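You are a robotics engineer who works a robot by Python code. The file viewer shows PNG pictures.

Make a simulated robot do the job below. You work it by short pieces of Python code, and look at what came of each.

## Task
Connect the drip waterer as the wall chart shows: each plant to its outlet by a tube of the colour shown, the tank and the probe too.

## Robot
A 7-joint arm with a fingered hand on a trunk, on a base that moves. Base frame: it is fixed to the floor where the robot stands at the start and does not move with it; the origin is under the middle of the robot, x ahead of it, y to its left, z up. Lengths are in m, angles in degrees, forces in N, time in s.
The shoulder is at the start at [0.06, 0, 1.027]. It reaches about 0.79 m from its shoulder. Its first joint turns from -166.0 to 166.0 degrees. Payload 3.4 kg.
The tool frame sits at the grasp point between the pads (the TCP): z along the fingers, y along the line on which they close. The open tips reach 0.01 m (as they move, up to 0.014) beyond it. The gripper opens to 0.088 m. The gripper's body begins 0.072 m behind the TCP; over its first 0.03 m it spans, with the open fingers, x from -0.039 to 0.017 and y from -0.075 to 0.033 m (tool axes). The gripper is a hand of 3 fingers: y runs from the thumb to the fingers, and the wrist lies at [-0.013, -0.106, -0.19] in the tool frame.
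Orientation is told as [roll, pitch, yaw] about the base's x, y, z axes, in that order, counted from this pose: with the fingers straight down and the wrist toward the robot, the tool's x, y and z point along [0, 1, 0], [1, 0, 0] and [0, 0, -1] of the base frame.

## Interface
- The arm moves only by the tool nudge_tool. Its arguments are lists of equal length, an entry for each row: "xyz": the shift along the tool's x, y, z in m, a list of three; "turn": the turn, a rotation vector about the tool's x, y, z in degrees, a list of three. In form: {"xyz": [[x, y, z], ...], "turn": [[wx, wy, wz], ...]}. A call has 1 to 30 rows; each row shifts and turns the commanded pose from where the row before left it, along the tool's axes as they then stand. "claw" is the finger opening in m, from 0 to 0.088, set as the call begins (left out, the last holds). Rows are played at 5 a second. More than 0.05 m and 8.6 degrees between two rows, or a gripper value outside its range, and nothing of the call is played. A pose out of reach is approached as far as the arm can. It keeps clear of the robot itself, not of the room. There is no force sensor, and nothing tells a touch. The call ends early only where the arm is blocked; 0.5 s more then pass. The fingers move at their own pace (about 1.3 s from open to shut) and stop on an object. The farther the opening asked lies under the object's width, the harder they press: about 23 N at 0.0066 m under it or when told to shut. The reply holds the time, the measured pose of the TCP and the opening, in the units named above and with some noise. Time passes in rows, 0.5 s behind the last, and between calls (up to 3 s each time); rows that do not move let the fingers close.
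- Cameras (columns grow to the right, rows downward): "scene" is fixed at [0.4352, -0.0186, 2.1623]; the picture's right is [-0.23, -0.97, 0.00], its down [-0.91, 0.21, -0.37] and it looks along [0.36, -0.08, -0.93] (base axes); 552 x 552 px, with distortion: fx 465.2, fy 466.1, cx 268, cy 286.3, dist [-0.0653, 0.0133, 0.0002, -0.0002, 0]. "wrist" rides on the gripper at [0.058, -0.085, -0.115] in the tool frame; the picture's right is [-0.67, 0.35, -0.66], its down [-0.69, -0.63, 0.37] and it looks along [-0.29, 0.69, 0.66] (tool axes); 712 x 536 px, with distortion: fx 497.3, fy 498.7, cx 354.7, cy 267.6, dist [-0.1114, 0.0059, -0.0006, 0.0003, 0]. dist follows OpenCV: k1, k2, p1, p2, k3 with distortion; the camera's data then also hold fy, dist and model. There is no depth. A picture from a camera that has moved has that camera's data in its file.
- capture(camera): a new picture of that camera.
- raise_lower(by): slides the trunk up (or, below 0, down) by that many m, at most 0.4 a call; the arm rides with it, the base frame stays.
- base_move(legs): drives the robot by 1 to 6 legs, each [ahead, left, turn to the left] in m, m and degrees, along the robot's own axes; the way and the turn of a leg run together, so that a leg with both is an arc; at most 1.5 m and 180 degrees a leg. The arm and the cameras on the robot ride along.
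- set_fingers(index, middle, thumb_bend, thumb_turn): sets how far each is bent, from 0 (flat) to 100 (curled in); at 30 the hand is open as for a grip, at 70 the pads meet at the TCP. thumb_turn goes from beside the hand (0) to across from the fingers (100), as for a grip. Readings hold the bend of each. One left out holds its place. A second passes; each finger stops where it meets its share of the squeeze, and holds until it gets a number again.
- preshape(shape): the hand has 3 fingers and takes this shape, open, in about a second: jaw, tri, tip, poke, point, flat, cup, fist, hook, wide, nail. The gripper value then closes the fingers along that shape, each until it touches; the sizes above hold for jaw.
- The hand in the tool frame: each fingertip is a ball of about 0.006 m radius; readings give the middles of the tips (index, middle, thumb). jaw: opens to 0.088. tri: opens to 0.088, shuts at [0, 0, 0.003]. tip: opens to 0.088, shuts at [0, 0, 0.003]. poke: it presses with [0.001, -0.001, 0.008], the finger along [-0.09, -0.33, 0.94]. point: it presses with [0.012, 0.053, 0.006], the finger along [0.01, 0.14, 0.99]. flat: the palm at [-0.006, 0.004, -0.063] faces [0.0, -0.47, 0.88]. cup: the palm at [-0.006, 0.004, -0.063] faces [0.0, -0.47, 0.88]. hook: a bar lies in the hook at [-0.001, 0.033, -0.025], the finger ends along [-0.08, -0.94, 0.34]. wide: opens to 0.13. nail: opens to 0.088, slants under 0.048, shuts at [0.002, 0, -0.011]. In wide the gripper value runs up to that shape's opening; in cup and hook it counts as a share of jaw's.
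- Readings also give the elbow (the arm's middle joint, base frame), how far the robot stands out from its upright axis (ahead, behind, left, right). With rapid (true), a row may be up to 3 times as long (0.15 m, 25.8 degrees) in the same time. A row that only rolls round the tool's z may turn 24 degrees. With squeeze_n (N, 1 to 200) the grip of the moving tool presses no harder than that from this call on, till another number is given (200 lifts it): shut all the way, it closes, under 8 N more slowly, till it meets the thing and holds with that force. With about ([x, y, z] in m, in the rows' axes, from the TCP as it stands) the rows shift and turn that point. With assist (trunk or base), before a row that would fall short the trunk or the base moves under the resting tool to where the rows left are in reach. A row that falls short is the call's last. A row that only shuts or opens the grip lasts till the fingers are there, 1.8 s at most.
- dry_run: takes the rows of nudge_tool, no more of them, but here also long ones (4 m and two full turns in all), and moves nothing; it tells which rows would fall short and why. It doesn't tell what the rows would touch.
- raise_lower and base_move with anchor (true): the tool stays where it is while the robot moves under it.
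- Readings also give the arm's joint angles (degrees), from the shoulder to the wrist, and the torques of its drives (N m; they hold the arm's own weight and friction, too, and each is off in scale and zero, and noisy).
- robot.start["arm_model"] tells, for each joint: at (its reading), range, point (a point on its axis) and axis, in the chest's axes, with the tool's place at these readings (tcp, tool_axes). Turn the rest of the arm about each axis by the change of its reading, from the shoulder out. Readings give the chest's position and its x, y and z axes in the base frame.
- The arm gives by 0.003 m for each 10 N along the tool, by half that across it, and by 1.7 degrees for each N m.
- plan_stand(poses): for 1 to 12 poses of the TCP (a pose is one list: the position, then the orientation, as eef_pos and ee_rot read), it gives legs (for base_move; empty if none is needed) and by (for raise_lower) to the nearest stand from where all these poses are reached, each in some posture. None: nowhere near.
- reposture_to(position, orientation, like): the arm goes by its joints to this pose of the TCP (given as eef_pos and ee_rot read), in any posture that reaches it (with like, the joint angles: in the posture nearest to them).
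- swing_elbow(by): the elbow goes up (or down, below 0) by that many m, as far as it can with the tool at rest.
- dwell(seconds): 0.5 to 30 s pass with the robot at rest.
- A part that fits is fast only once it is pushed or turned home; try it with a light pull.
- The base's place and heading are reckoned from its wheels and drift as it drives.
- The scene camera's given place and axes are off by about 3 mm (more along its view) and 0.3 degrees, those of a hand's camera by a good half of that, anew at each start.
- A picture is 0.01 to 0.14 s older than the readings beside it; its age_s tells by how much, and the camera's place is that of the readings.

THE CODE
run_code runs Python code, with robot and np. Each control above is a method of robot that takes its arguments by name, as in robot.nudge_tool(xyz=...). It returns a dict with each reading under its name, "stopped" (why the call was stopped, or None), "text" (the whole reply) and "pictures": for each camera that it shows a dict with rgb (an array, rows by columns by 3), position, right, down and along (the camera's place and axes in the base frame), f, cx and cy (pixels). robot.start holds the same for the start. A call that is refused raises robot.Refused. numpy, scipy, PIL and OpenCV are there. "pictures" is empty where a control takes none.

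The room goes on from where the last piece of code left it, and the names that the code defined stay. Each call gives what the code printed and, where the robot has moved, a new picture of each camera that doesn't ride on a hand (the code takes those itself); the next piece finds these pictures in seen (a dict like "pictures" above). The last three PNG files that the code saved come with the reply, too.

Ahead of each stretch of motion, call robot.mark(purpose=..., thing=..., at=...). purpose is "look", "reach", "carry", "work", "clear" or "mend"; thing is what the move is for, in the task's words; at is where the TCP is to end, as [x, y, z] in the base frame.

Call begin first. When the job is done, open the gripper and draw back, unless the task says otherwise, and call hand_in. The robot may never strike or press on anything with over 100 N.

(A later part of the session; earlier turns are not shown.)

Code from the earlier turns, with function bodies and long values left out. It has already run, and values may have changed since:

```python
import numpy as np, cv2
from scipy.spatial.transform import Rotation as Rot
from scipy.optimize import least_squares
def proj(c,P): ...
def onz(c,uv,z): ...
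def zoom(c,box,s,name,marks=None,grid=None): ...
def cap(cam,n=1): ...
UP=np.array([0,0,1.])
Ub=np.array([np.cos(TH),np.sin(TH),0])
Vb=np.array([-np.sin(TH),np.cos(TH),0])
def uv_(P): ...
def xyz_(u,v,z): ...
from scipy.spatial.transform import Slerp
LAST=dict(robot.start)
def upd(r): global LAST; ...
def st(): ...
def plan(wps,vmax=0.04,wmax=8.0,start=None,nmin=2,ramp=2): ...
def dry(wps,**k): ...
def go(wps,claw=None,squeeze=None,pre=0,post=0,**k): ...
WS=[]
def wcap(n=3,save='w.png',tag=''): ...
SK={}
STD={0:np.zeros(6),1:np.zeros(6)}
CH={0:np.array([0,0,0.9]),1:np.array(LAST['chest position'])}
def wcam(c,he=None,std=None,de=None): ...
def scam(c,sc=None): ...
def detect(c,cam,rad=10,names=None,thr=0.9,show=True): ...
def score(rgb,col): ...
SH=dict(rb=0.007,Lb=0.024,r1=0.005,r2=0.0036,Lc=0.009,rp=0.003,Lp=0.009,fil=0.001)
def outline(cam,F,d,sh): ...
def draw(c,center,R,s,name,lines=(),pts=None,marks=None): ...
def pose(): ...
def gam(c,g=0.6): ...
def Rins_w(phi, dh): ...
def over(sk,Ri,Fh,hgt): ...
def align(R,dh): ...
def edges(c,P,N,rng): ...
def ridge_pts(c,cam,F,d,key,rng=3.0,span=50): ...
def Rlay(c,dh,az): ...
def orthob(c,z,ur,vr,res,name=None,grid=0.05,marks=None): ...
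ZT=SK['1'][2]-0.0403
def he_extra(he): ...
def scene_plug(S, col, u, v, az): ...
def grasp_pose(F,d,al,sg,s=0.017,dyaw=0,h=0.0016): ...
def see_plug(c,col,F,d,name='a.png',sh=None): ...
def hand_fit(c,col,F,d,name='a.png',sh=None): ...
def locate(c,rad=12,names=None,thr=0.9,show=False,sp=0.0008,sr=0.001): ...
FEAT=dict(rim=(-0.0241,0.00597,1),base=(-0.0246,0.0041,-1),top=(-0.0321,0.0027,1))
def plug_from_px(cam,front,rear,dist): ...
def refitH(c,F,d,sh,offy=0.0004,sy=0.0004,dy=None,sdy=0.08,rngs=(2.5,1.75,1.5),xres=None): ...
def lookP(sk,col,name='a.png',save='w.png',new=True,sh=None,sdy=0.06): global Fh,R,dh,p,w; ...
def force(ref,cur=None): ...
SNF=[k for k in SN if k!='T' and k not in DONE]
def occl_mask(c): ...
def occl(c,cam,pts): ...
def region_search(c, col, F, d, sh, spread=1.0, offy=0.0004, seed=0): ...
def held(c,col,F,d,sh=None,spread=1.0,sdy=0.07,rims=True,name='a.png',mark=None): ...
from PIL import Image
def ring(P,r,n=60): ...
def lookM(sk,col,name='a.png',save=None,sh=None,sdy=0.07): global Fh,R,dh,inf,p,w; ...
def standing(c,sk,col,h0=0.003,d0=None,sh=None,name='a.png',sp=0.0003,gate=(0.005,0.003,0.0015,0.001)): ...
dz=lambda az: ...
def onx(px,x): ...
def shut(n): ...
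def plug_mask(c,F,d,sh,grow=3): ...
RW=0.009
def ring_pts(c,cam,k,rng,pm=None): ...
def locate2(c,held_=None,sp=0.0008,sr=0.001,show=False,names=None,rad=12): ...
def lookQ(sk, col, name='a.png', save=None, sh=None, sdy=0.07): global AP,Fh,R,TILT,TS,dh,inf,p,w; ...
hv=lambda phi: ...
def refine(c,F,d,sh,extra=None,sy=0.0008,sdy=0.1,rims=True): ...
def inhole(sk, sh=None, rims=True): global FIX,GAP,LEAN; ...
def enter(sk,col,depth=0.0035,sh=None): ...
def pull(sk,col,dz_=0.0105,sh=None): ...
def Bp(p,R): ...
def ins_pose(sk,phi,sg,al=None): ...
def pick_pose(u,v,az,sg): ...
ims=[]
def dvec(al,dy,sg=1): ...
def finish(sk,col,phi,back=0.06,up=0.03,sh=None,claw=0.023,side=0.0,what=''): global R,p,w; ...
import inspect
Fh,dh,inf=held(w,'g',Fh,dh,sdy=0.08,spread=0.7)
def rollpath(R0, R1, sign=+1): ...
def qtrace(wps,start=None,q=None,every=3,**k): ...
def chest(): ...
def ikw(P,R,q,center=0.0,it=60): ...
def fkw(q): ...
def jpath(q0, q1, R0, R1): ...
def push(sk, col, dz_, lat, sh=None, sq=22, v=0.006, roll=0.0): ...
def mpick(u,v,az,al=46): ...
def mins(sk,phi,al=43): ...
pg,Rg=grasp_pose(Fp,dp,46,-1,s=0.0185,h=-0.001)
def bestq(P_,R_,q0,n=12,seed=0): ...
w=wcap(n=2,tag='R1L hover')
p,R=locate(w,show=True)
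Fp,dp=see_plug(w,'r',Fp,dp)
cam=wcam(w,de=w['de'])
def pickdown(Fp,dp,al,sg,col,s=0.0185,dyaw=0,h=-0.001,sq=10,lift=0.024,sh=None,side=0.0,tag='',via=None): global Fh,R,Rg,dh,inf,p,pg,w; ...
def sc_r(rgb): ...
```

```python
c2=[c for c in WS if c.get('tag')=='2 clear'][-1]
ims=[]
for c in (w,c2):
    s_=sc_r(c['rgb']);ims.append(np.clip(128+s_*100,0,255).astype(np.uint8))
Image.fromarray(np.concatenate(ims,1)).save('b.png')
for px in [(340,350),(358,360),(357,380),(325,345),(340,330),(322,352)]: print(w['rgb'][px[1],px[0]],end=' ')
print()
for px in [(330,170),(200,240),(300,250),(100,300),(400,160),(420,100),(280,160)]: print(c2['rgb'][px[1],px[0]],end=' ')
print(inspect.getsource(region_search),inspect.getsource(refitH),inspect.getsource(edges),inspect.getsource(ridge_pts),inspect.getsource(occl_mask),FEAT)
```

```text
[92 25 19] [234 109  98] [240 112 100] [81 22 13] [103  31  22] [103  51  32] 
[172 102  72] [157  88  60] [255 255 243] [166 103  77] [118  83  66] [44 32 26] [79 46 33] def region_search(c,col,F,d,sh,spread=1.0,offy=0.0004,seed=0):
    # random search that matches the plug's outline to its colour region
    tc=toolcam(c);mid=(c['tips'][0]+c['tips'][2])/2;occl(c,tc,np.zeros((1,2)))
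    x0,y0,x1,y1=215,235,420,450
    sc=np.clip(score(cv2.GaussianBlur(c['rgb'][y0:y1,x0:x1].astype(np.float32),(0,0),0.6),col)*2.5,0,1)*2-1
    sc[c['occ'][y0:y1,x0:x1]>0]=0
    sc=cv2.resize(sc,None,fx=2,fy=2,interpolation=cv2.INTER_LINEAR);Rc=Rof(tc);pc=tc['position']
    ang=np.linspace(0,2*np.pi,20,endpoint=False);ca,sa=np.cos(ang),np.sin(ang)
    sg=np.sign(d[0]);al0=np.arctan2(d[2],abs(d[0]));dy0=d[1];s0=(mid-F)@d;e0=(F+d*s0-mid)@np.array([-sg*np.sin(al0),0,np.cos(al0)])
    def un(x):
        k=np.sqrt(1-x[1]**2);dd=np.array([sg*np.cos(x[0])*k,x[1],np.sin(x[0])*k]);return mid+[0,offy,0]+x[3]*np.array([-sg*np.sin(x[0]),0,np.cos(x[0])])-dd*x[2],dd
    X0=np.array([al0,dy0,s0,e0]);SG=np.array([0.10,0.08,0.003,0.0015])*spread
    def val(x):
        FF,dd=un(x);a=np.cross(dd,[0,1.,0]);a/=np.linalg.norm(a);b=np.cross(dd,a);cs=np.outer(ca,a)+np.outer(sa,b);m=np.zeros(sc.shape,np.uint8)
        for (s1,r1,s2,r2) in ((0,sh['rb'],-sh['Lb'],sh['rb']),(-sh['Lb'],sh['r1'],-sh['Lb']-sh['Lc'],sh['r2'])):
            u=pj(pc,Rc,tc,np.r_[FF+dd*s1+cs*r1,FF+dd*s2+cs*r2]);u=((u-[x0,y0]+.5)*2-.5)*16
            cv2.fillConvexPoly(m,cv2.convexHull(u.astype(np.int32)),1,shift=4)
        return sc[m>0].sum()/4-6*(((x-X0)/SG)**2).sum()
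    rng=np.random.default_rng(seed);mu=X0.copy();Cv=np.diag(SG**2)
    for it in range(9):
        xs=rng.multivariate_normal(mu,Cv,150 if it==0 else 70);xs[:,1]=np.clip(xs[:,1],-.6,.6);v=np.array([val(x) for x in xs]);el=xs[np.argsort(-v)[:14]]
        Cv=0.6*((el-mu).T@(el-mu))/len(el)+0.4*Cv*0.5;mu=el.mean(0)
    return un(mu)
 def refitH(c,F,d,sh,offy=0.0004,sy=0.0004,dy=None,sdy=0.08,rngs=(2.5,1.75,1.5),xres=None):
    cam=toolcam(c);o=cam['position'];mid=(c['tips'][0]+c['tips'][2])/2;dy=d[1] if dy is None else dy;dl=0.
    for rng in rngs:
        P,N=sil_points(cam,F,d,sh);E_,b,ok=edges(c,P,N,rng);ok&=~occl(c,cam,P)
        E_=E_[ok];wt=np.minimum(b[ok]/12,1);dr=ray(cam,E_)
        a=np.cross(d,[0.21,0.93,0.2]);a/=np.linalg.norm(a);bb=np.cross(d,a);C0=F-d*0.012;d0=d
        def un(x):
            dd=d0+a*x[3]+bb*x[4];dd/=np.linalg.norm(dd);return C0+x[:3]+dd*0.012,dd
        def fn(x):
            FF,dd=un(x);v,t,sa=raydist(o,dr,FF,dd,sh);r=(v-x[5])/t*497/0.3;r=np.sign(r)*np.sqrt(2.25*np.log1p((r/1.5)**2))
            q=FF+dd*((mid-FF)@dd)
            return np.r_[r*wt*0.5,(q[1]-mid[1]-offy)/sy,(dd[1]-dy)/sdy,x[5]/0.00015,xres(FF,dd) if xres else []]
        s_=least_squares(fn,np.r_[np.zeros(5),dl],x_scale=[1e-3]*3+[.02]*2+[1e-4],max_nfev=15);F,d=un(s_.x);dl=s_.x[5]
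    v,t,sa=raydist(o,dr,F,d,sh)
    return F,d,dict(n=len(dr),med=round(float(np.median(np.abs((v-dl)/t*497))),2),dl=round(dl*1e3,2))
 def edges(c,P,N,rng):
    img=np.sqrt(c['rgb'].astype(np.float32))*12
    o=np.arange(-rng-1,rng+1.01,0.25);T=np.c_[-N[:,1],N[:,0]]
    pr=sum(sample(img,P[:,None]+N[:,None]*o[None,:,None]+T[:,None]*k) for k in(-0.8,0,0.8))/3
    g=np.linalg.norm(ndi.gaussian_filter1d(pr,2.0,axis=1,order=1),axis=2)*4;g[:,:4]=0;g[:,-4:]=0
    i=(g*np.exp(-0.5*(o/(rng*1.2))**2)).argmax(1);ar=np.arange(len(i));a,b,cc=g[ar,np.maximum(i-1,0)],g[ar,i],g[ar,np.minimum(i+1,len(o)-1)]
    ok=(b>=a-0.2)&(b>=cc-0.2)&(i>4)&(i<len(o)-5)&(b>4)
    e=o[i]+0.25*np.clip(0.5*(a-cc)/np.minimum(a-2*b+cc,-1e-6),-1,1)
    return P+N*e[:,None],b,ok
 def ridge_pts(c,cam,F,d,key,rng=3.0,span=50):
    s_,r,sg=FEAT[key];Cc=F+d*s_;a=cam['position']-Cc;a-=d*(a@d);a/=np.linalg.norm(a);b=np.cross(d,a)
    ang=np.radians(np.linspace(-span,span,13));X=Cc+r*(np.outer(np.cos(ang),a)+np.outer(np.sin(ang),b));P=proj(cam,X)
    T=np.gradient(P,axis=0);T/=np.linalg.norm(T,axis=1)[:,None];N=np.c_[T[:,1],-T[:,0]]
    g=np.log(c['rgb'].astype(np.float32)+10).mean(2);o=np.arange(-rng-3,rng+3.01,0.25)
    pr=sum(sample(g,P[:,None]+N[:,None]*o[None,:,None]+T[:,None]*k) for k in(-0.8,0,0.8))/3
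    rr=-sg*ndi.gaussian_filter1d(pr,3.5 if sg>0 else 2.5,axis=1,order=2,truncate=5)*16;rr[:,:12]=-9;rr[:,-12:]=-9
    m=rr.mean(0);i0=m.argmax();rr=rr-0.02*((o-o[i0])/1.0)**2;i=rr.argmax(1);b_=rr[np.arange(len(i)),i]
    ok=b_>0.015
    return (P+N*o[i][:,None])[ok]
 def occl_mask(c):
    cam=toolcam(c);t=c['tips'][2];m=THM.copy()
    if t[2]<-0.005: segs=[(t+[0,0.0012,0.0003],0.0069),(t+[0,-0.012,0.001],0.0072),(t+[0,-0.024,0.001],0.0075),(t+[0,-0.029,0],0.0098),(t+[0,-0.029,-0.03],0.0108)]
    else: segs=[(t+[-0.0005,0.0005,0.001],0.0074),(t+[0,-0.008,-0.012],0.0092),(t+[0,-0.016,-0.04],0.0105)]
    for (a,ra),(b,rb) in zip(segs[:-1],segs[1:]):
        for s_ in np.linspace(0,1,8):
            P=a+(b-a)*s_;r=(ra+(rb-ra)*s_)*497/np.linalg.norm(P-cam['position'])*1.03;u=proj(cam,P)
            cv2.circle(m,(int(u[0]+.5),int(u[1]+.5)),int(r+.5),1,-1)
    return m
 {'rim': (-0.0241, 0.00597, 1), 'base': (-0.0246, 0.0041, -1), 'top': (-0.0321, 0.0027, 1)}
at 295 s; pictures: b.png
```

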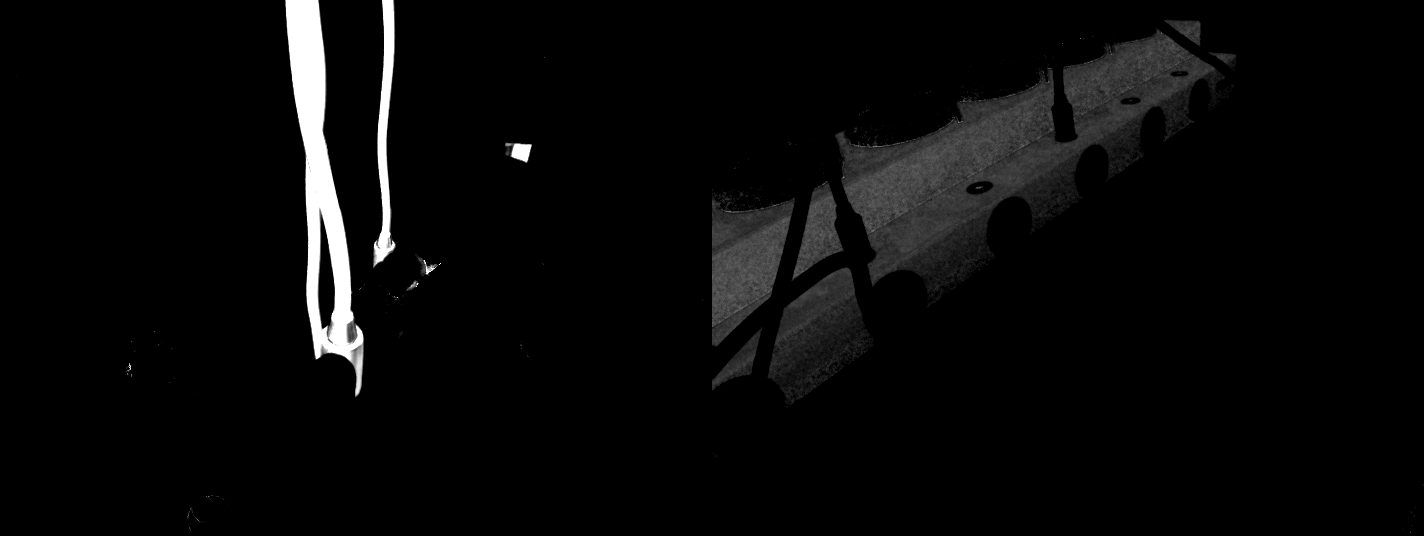

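```python
_score0=score
def score(rgb,col):
    if col=='r': return sc_r(rgb)+0.07
    return _score0(rgb,col)
mid=(w['tips'][0]+w['tips'][2])/2;d0=dvec(46,0,-1)
Fh,dh,inf=held(w,'r',mid+d0*0.0175,d0,spread=0.5,sdy=0.08)
S=scam(cap('scene',4));zoom(gam(S,0.5),(0,330,420,552),3,'b.png')
p,R=pose();q0=np.array(LAST['joint angles']);Ri=Rins_w(28,dh);P1=xyz_(0.85,-0.07,1.04)
q1=bestq(P1,Ri,[-60,70,-60,95,70,30,70])
f=jpath(q0,q1,R,Ri)
wps=[(xyz_(0.69,-0.042,0.965),f(0.08)),(xyz_(0.76,-0.055,1.025),f(0.5)),(P1,Ri)]
r=dry(wps,start=(p,R),vmax=0.035);qtrace(wps,start=(p,R),vmax=0.035)
```

```text
held al 46.3 dy -0.005 (region -0.031) s -19.2 out 0.7 n 56 med 0.19 dl -0.07 {'rim': (6, -0.05), 'base': (13, 0.25), 'top': (13, 0.01)} thumb x 1.6
51 51 [-84  65 -85  96  48  30  78]
51 51 [-85  67 -87  96  52  31  76]
51 50 [-85  68 -88  96  54  32  75]
52 47 [-85  70 -90  96  58  34  73]
20 rows: every row is in reach
fingertips at the last pose, as now bent (base frame): [[0.851, 0.067, 1.05], [0.819, 0.057, 1.069], [0.836, 0.083, 1.05]]
0 [ 0.678 -0.042  0.917] [-35  55 -36  79  64 105 148] 0.0 cam [ 0.764 -0.163  0.956]
3 [ 0.702 -0.043  0.984] [-41  47 -43  75  55 103 147] 0.0 cam [ 0.79  -0.145  1.059]
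6 [ 0.732 -0.049  1.012] [-48  43 -48  71  43  96 139] 0.0 cam [ 0.809 -0.118  1.126]
9 [ 0.762 -0.055  1.026] [-57  40 -53  75  32  81 130] 0.0 cam [ 0.811 -0.089  1.168]
12 [ 0.791 -0.06   1.033] [-65  41 -58  78  20  67 122] 0.0 cam [ 0.808 -0.053  1.186]
15 [ 0.82  -0.065  1.038] [-73  42 -63  86  10  48 116] 0.0 cam [ 0.794 -0.026  1.185]
18 [ 0.846 -0.069  1.04 ] [-79  46 -67  95   2  26 112] 0.0 cam [ 0.779 -0.013  1.167]
19 [ 0.85 -0.07  1.04] [-79  47 -68  96   1  23 111] 0.0 cam [ 0.776 -0.012  1.163]
at 295 s; pictures: scene, a.png, b.png
```

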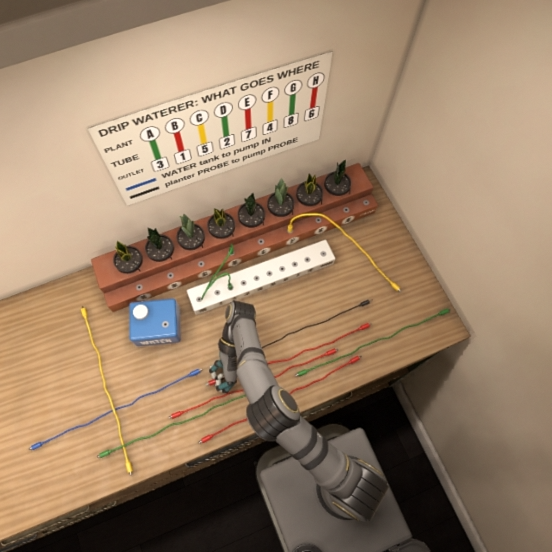

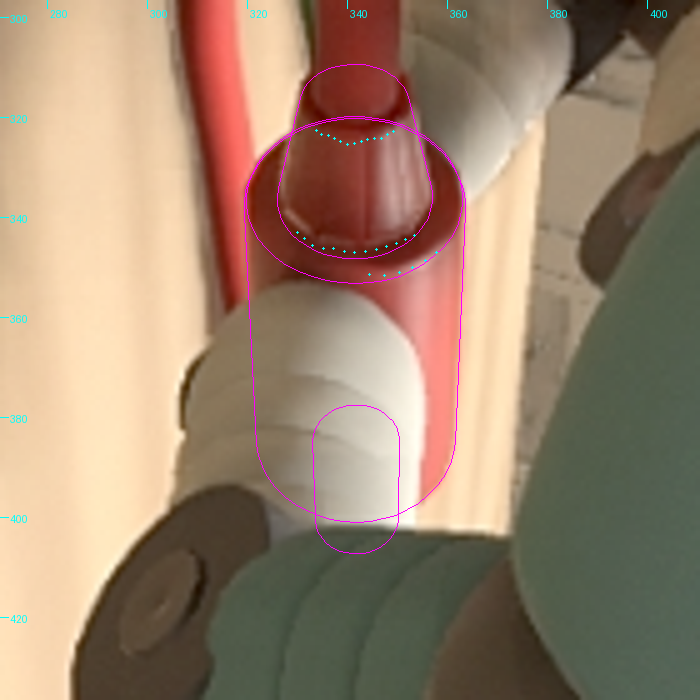

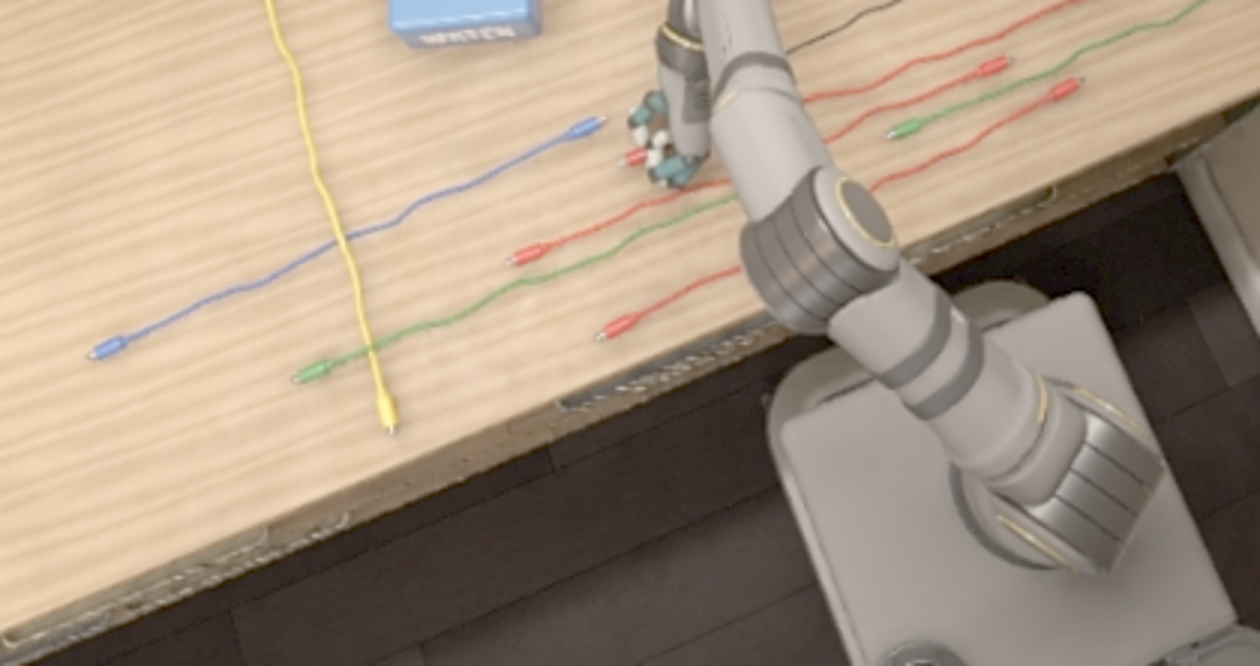

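```python
robot.mark(purpose='carry',thing='red tube to plant B',at=list(map(float,over('B',Ri,Fh,0.0))))
go(wps,start=(p,R),vmax=0.035,claw=0.0,squeeze=22);st()
w=wcap(n=1,tag='R1L mid',save=None);p,R=locate(w,show=True)
r=upd(robot.base_move(legs=[[0,0.34,0]],anchor=True));print(r['text']);st()
STAND=2;STD[2]=np.zeros(6);CH[2]=np.array(LAST['chest position'])
w=wcap(n=2,tag='stand2');detect(w,wcam(w),30,SNF)
```

```text
t 299.6 uvz [ 0.8502 -0.0672  1.0408] rpy [43.9, -0.4, -52.2] gap 0.0067 q [-79.0, 46.8, -67.6, 95.1, 0.5, 23.2, 112.2] elb [ 0.3763 -0.0692  1.2505]
   tips [[0.0035, 0.0088, -0.0101], [-0.0074, -0.0022, -0.0495], [0.0031, -0.0118, -0.0122]] bend [74.0, 100.0, 50.0, 100.0] tq [1.48, -8.73, -4.52, -4.01, -0.14, -0.29, -0.01]
B [0.7 0.6] 0.97 146 ok | C [0.3 0.8] 0.97 152 ok | E [0. 1.] 0.98 145 ok | G [-0.3  1.2] 0.96 133 ok | H [-0.4  1. ] 0.96 98 ok | PR [ 7.3 11.9] 0.62 55  | IN [ 8.2 12.6] 0.57 16  | 1 [0.9 0.6] 0.49 101  | 3 [-13.2  -4.8] 0.46 22  | 4 [-3.6 -6.7] 0.34 36  | 5 [12.5 13.2] 0.43 18  | 6 [ 8.4 11.3] 0.09 0  | 7 [11.9  5.8] 0.30 0  | 8 [-0.6  0.8] 0.90 135 ok | pr [-0.6  1.1] 0.98 144 ok | 
de [-0.33  0.36  0.9  -0.74 -0.33  0.07] ['B', 'C', 'E', 'G', 'H', '8', 'pr'] res [-0.   0.   0.   0.  -0.1 -0.  -0.  -0.2 -0.  -0.1  0.1  0.2  0.1 -0.1]
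clock: 307.0
eef_pos: [0.848, 0.0781, 1.0413]
ee_rot: [43.9, -0.4, -52.2]
finger_gap: 0.0067
shape: nail
bend: [74.0, 100.0, 50.0, 100.0]
fingertips: [[0.0035, 0.0088, -0.0101], [-0.0074, -0.0022, -0.0495], [0.0031, -0.0118, -0.0122]]
joint angles: [15.7, 18.4, -2.9, 106.6, -17.5, -0.1, 76.3]
joint torques: [1.52, -9.07, -0.6, -5.15, -0.02, -0.61, -0.07]
elbow: [0.3995, 0.1183, 1.3194]
trunk travel left (down, up): [-0.555, 0.035]
robot x, y, heading: [0.2276, 0.1236, 9.6]
stands out: [0.617, 0.251, 0.262, 0.27]
chest position: [0.228, 0.1237, 1.0808]
chest axes: [[0.9864, 0.1642, 0.0002], [-0.1642, 0.9864, -0.0002], [-0.0002, 0.0001, 1.0]]
t 307.0 uvz [ 0.849  -0.0659  1.0413] rpy [43.9, -0.4, -52.2] gap 0.0067 q [15.7, 18.4, -2.9, 106.6, -17.5, -0.1, 76.3] elb [0.4137 0.0493 1.3194]
   tips [[0.0035, 0.0088, -0.0101], [-0.0074, -0.0022, -0.0495], [0.0031, -0.0118, -0.0122]] bend [74.0, 100.0, 50.0, 100.0] tq [1.52, -9.07, -0.6, -5.15, -0.02, -0.61, -0.07]
B [ 4.8 -1.9] 0.96 136 ok | C [ 3.9 -1.4] 0.96 135 ok | E [ 2.7 -0.6] 0.98 128 ok | G [ 1.9 -0.3] 0.97 112 ok | H [ 1.6 -0.1] 0.96 112 ok | PR [-23.1  12.5] 0.92 197 ok | IN [ 6.2 14.1] 0.56 15  | 1 [ 4.1 -1.9] 0.98 143 ok | 3 [-15.8  -3.9] 0.54 22  | 4 [28.5 -4.1] 0.52 24  | 5 [21.2 13.9] 0.63 25  | 6 [-6.2 25.1] 0.31 23  | 7 [ 24.3 -16.7] 0.96 119 ok | 8 [ 2.  -0.8] 0.98 129 ok | pr [ 1.7 -0.7] 0.99 126 ok |
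at 307 s; pictures: scene, w.png
```

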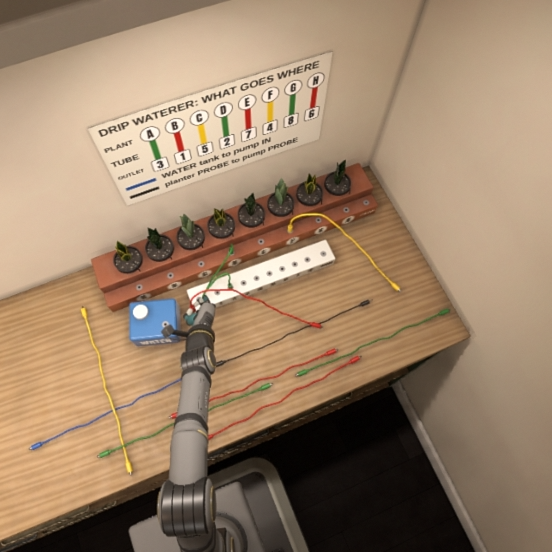

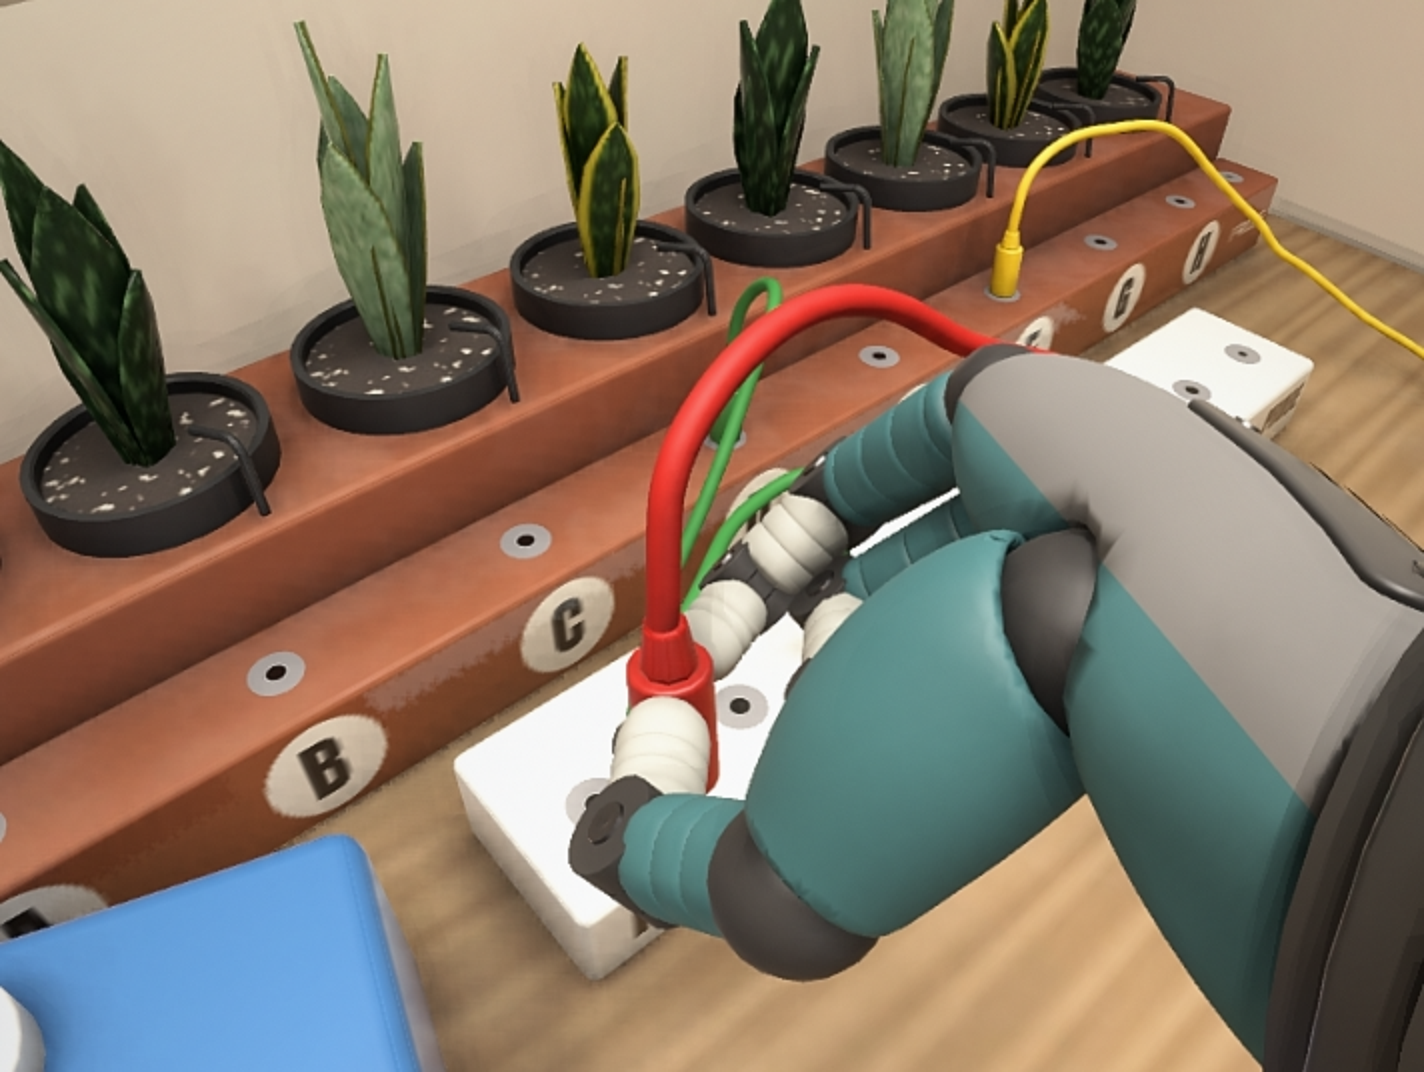

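```python
for k in ('PR','7'): w['obs'].pop(k,None)
import time;t0=time.time()
old={k:v.copy() for k,v in SK.items()}
def restand():
    # only the stand's offset, from the last picture(s), the map stays
    ims=[c for c in WS if c.get('stand')==STAND and len(c.get('obs',{}))>0]
    def fn(x):
        std=dict(STD);std[STAND]=x[:6];out=[x[:6]/np.array([0.015,0.015,0.0005,0.0005,0.0005,0.02])]
        for i,c in enumerate(ims):
            d=x[6+6*i:12+6*i];cam=wcam(c,std=std,de=d);ks=list(c['obs'])
            out+=[((proj(cam,np.array([SK[k] for k in ks]))-np.array([c['obs'][k] for k in ks]))/0.3).ravel(),d/np.r_[[0.0008]*3,[0.001]*3]]
        return np.concatenate(out)
    o=least_squares(fn,np.r_[STD[STAND],np.zeros(6*len(ims))],x_scale=1e-3,loss='soft_l1',f_scale=3);STD[STAND]=o.x[:6]
    print('stand',STAND,np.round(o.x[:6]*1e3,2),'n',len(ims),'max res',np.abs(o.fun).max().round(1))
restand()
lookQ('B','r')
Ri=Rins_w(28,dh);pe=over('B',Ri,Fh,0.0125)
wps=[(xyz_(0.93,-0.052,1.03),Ri),(pe+UP*0.035-Ub*0.008,Ri),(pe,Ri)]
r=dry(wps,start=(p,R),vmax=0.03);qtrace(wps,start=(p,R),vmax=0.03)
```

```text
stand 2 [-0.18  2.69  0.02 -0.02 -0.05  0.5 ] n 1 max res 0.5
held al 41.0 dy -0.092 (region -0.034) s -20.3 out 2.4 n 52 med 0.13 dl -0.07 {'rim': (6, -0.16), 'base': (13, 0.08), 'top': (13, -0.16)} thumb x 3.1
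['B', 'C', 'E', 'G', 'H', '1', '8', 'pr'] {} tip-sock [-164.   -28.4   91.3] tilt [-6.9  1.9] axis at pinch [-160.5  -29.3  120.3] t 307.0
9 rows: every row is in reach
fingertips at the last pose, as now bent (base frame): [[1.003, 0.125, 0.963], [0.968, 0.11, 0.98], [0.988, 0.139, 0.963]]
0 [ 0.86  -0.063  1.04 ] [ 14  20  -4 105 -17  -1  77] 0.1 cam [ 0.784 -0.006  1.161]
3 [ 0.937 -0.051  1.028] [ 12  35  -4  88 -17  -6  77] 0.0 cam [0.844 0.004 1.139]
6 [ 1.004 -0.035  0.986] [  7  53  -8  66 -13  -1  78] 0.0 cam [0.911 0.02  1.097]
8 [ 1.011 -0.035  0.953] [  6  59 -10  62 -12  -3  79] 0.0 cam [0.918 0.02  1.064]
at 307 s; pictures: scene, a.png
```

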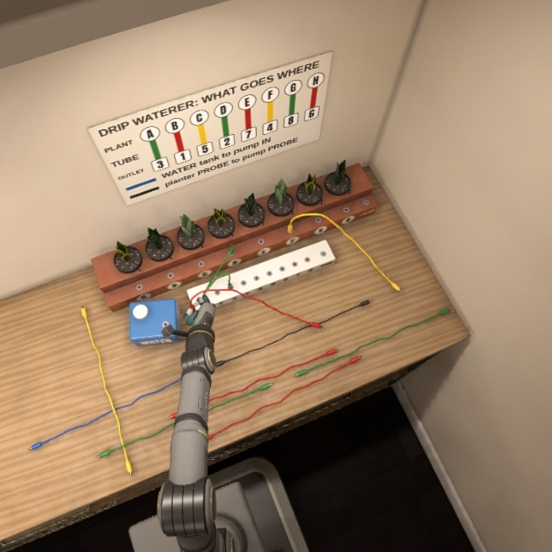

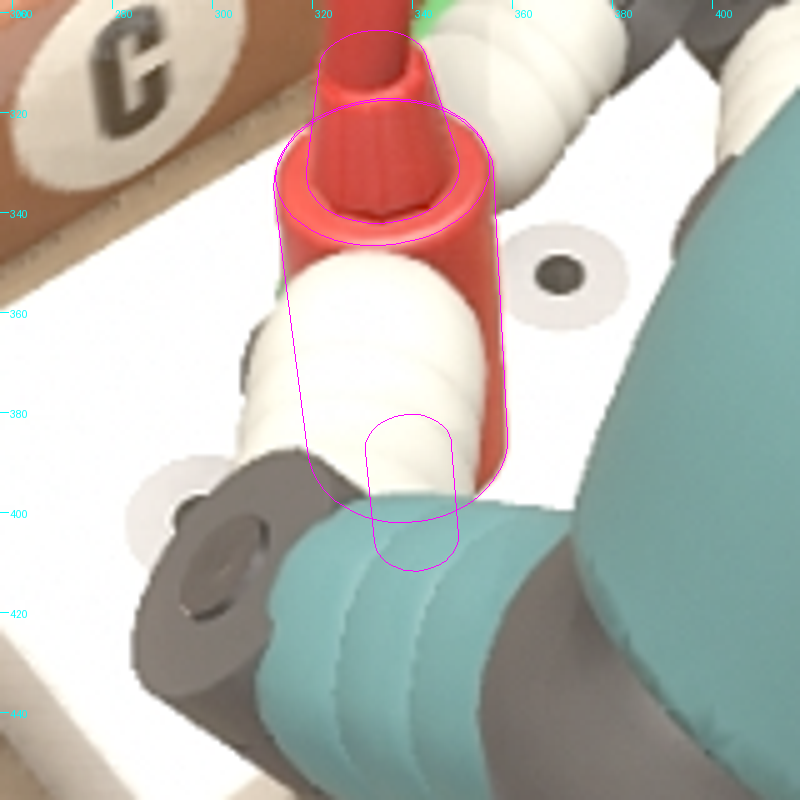

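```python
go(wps,start=(p,R),vmax=0.03);st()
lookQ('B','r',save='w.png');REF=dict(LAST)
S=scam(cap('scene',2));orthob(S,ZT+0.004,(0.6,1.1),(-0.55,0.2),0.0007,'o.png')
```

```text
t 310.1 uvz [ 1.0104 -0.035   0.9518] rpy [49.0, -5.1, -47.8] gap 0.0044 q [6.1, 59.2, -9.0, 62.1, -9.7, -3.0, 76.4] elb [0.5419 0.0531 1.1852]
   tips [[0.0035, 0.0088, -0.0101], [-0.0074, -0.0022, -0.0495], [0.0014, -0.0125, -0.0112]] bend [74.0, 100.0, 50.0, 100.0] tq [0.73, -14.68, -1.54, -5.06, 0.08, -0.7, -0.01]
held al 43.8 dy -0.059 (region -0.140) s -20.6 out 3.3 n 41 med 0.14 dl 0.05 {'rim': (9, -0.17), 'base': (13, -0.0), 'top': (13, 0.08)} thumb x 1.4
['E'] {} tip-sock [2.3 2.1 0.6] tilt [3.5 0. ] axis at pinch [ 0.5  2.  30.2] t 310.1
at 310 s; pictures: scene, w.png, a.png, o.png
```

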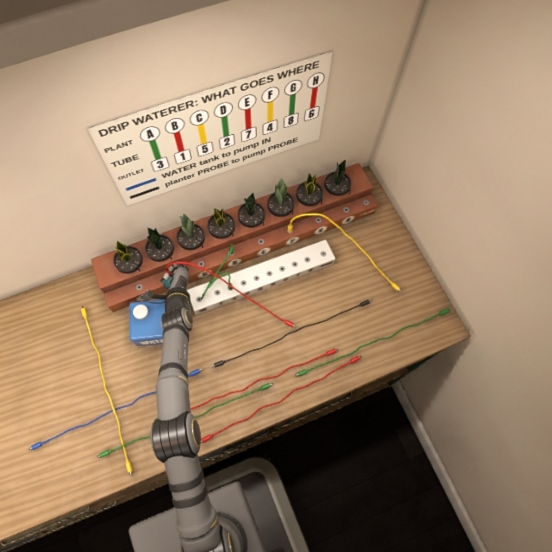

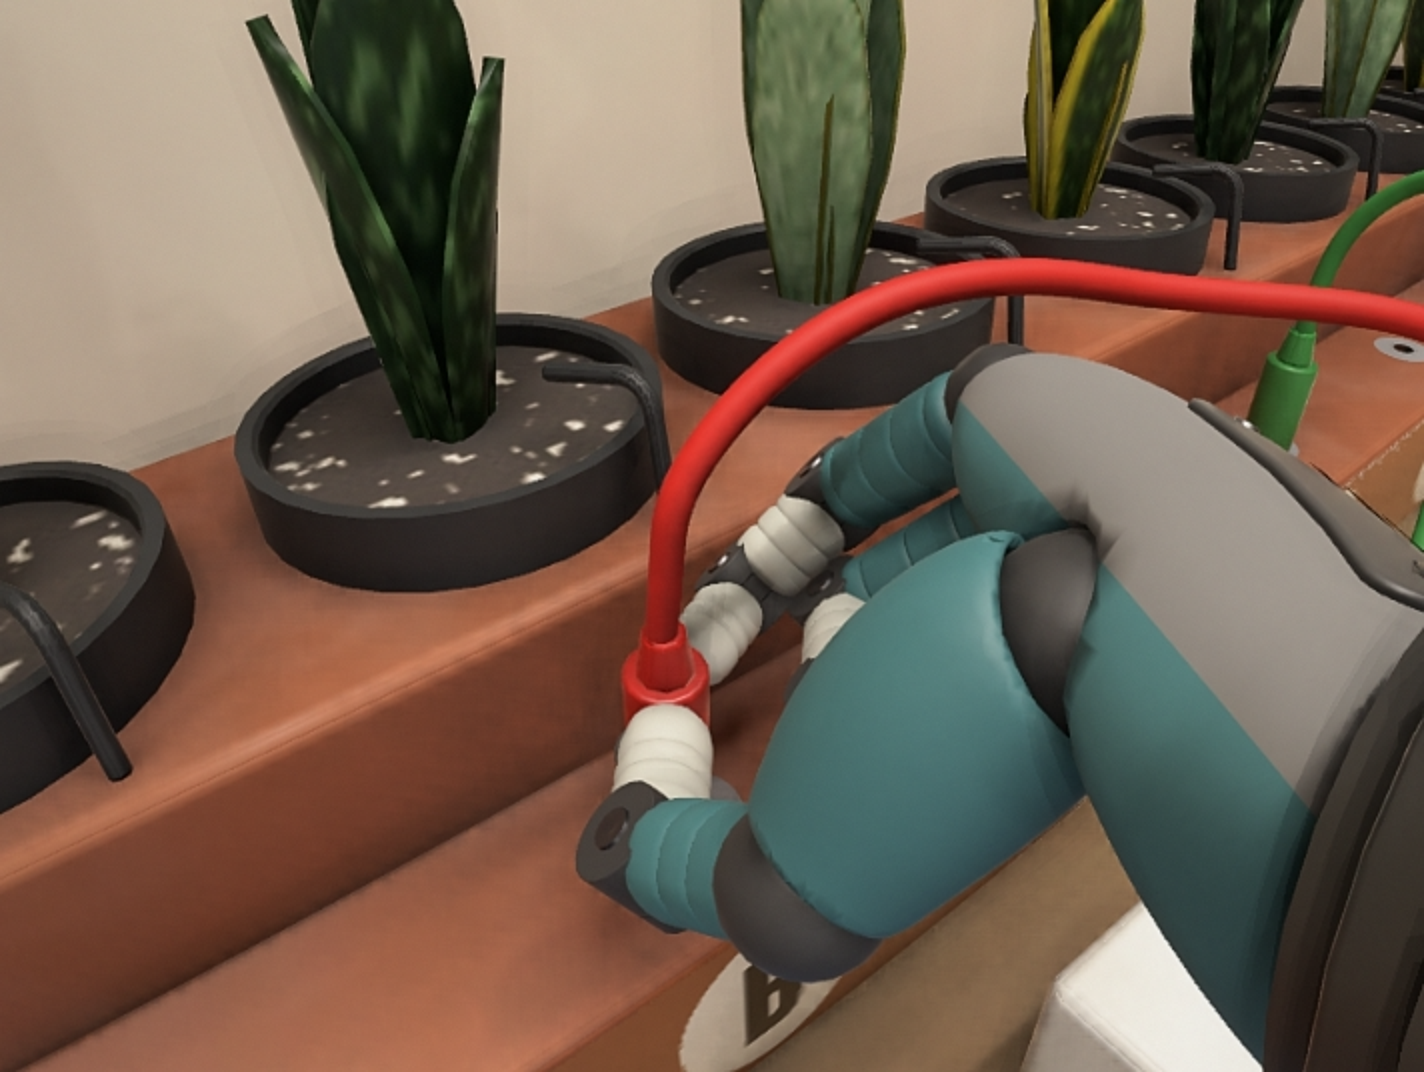

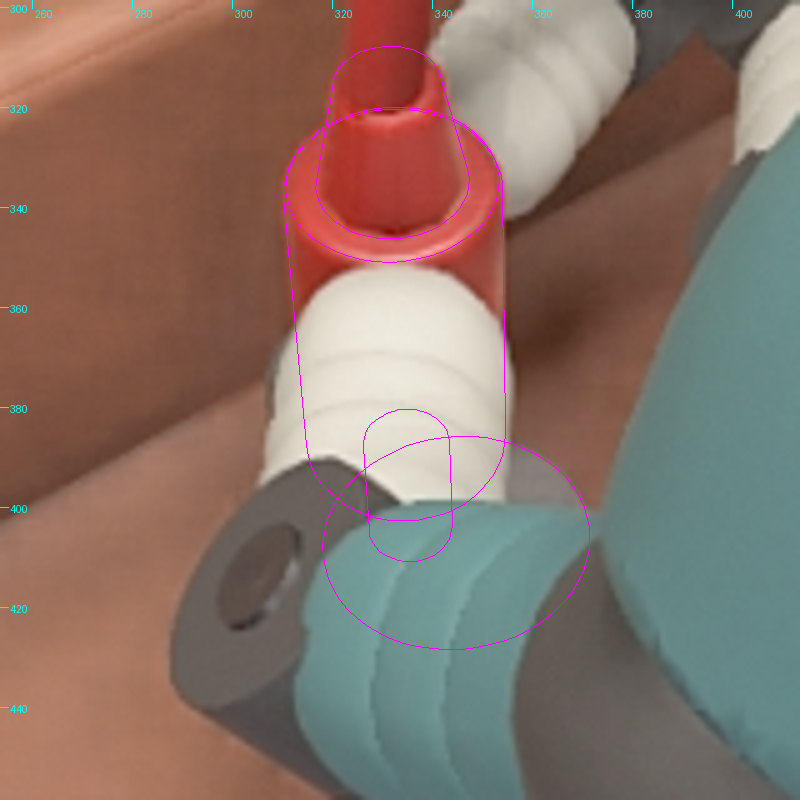

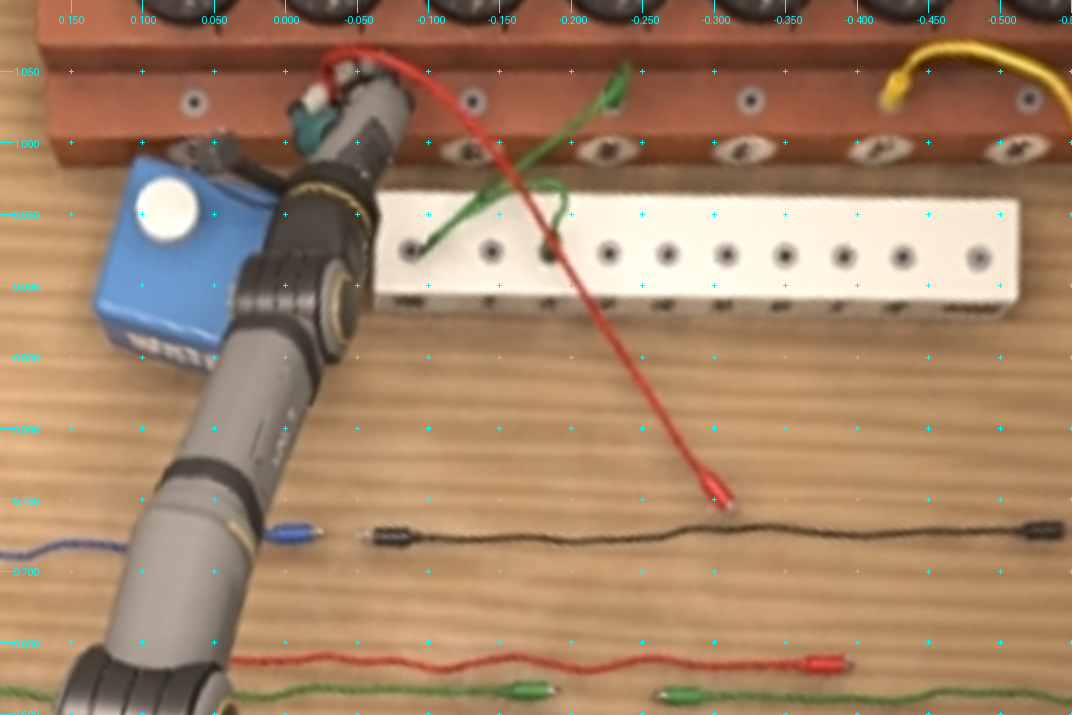

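```python
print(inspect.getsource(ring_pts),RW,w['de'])
w=wcap(n=3,tag='B again',save=None);p,R=locate2(w,(Fh,dh,SH),show=True);cam=wcam(w,de=w['de'])
draw(gam(w,0.8),np.array([355,395.]),28,16,'b.png',[proj(cam,ring(SK['B'],RW)),proj(cam,ring(SK['B'],0.0033))])
draw(gam(w,0.8),np.array([660,205.]),55,8,'a.png',[proj(cam,ring(SK['E'],RW)),proj(cam,ring(SK['D'],RW))]+list(outline(cam,SK['D'],-UP,SH)))
```

```text
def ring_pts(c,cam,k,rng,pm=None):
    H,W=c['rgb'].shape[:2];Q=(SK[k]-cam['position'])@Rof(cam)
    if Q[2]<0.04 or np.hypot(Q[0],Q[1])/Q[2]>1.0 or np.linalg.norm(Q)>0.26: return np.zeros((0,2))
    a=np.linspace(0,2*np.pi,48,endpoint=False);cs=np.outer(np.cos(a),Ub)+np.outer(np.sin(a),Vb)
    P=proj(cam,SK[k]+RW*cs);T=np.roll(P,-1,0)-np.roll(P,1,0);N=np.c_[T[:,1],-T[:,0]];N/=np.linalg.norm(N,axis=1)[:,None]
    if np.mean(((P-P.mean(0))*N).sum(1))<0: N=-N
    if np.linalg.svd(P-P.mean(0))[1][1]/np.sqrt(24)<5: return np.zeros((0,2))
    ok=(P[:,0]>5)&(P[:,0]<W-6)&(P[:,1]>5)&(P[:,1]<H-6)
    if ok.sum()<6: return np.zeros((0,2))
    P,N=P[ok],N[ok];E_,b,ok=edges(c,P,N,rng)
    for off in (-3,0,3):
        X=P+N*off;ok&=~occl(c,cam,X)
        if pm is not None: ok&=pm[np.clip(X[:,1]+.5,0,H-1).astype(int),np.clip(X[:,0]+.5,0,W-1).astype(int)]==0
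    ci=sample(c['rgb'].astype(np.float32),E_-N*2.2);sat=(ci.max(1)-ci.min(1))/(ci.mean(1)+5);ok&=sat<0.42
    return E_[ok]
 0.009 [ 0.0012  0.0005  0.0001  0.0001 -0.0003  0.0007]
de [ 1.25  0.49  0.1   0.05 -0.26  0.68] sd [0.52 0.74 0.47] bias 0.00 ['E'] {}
at 310 s; pictures: b.png, a.png
```

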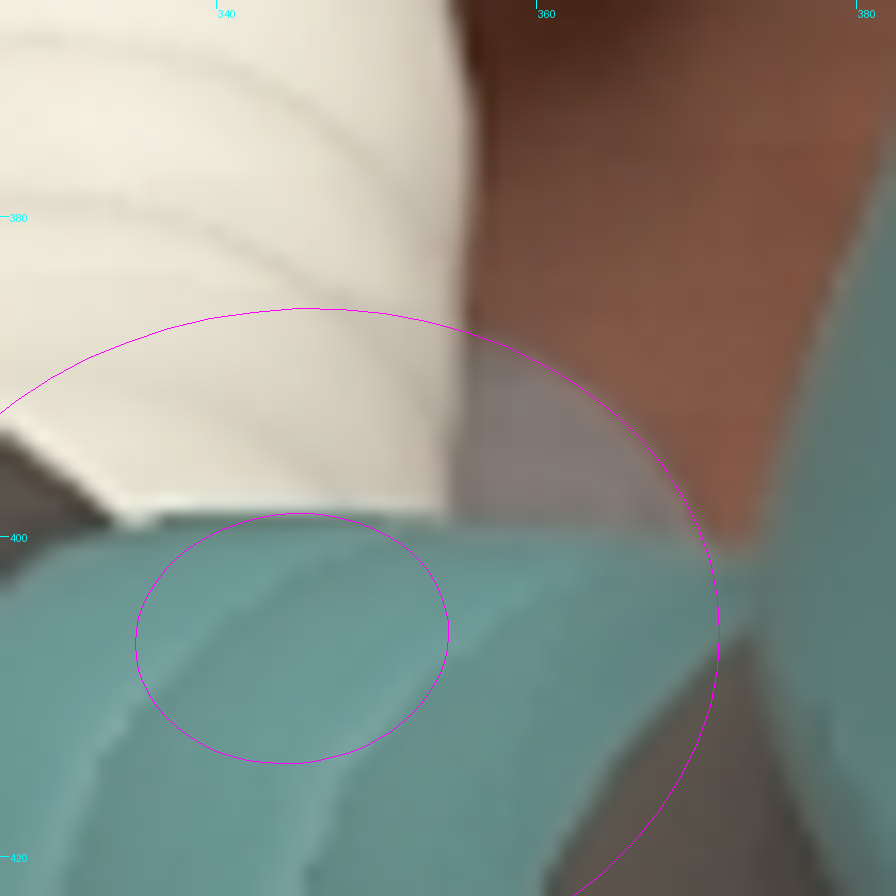

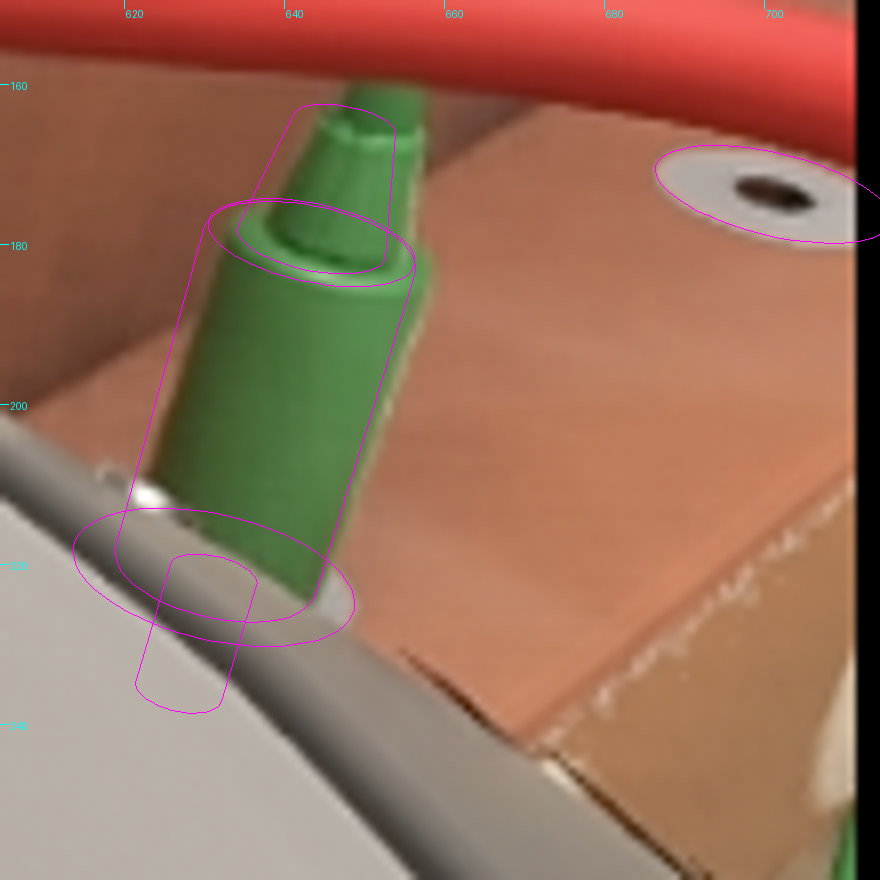

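```python
def enter(sk,col,depth=0.0035,sh=None,frac=1.0,off=(0,0),clear=0.0012):
    sh=sh or SH;Ri=R
    if np.abs(TILT).max()>1.5: Ri=Slerp([0,1],Rot.from_matrix([R,align(R,dh)]))(frac).as_matrix()
    pi=SK[sk]-Ri@(Fh+dh*sh['Lp'])+Ub*off[0]+Vb*off[1]
    go([(pi+UP*clear,Ri),(pi-UP*depth,Ri)],start=(p,R),vmax=0.004,post=0);print('force',force(REF));lookQ(sk,col,sh=sh);inhole(sk,sh)
enter('B','r',depth=0.0035,frac=0.6);st()
```

```text
force [-1.6 -0.6  0.2]
Traceback (most recent call last):
  File "code61", line 13, in fn
    return np.r_[r*wt*0.5,(q[1]-mid[1]-offy)/sy,(dd[1]-dy)/sdy,x[5]/0.00015,xres(FF,dd) if xres else []]
                                                                            ~~~~^^^^^^^
  File "code70", line 47, in xres
    r=np.concatenate([circ_res(tc,FF,dd,FEAT[k][0],FEAT[k][1],pts[k])*2.4e3/0.5 for k in pts])
                      ~~~~~~~~^^^^^^^^^^^^^^^^^^^^^^^^^^^^^^^^^^^^^^^
  File "code25", line 3, in circ_res
    dr=ray(cam,np.array(pts,float));Cc=F+d*s_;t=((Cc-cam['position'])@d)/(dr@d);X=cam['position']+dr*t[:,None]
  File "code2", line 12, in ray
    n=cv2.undistortPointsIter(np.array(uv,float).reshape(-1,1,2),Kof(c),np.array(c['dist'],float),None,None,(3,50,1e-10)).reshape(-1,2)
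      ~~~~~~~~~~~~~~~~~~~~~~~^^^^^^^^^^^^^^^^^^^^^^^^^^^^^^^^^^^^^^^^^^^^^^^^^^^^^^^^^^^^^^^^^^^^^^^^^^^^^^^^^^^^^^^^^^^^
cv2.error: OpenCV(4.12.0) /io/opencv/modules/calib3d/src/undistort.dispatch.cpp:347: error: (-215:Assertion failed) CV_IS_MAT(_src) && CV_IS_MAT(_dst) && (_src->rows == 1 || _src->cols == 1) && (_dst->rows == 1 || _dst->cols == 1) && _src->cols + _src->rows - 1 == _dst->rows + _dst->cols - 1 && (CV_MAT_TYPE(_src->type) == CV_32FC2 || CV_MAT_TYPE(_src->type) == CV_64FC2) && (CV_MAT_TYPE(_dst->type) == CV_32FC2 || CV_MAT_TYPE(_dst->type) == CV_64FC2) in function 'cvUndistortPointsInternal'
at 312 s; pictures: scene
```

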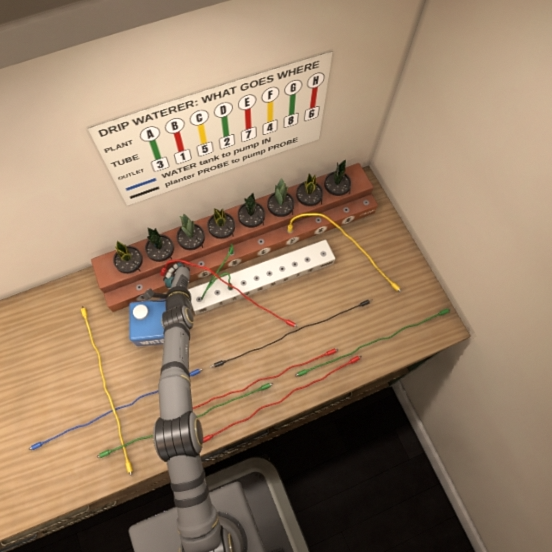

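```python
st();w=wcap(n=2,tag='B after enter');zoom(gam(w,0.8),(240,260,420,460),5,'a.png')
```

```text
t 311.4 uvz [ 1.0092 -0.0391  0.9498] rpy [47.3, -4.2, -47.7] gap 0.0045 q [7.6, 59.1, -6.9, 60.9, -10.9, 0.1, 75.4] elb [0.5455 0.0444 1.1885]
   tips [[0.0035, 0.0088, -0.0101], [-0.0074, -0.0022, -0.0495], [0.0014, -0.0125, -0.0112]] bend [74.0, 100.0, 50.0, 100.0] tq [1.93, -14.64, -1.17, -4.79, -0.03, -0.56, -0.07]
at 312 s; pictures: w.png, a.png
```

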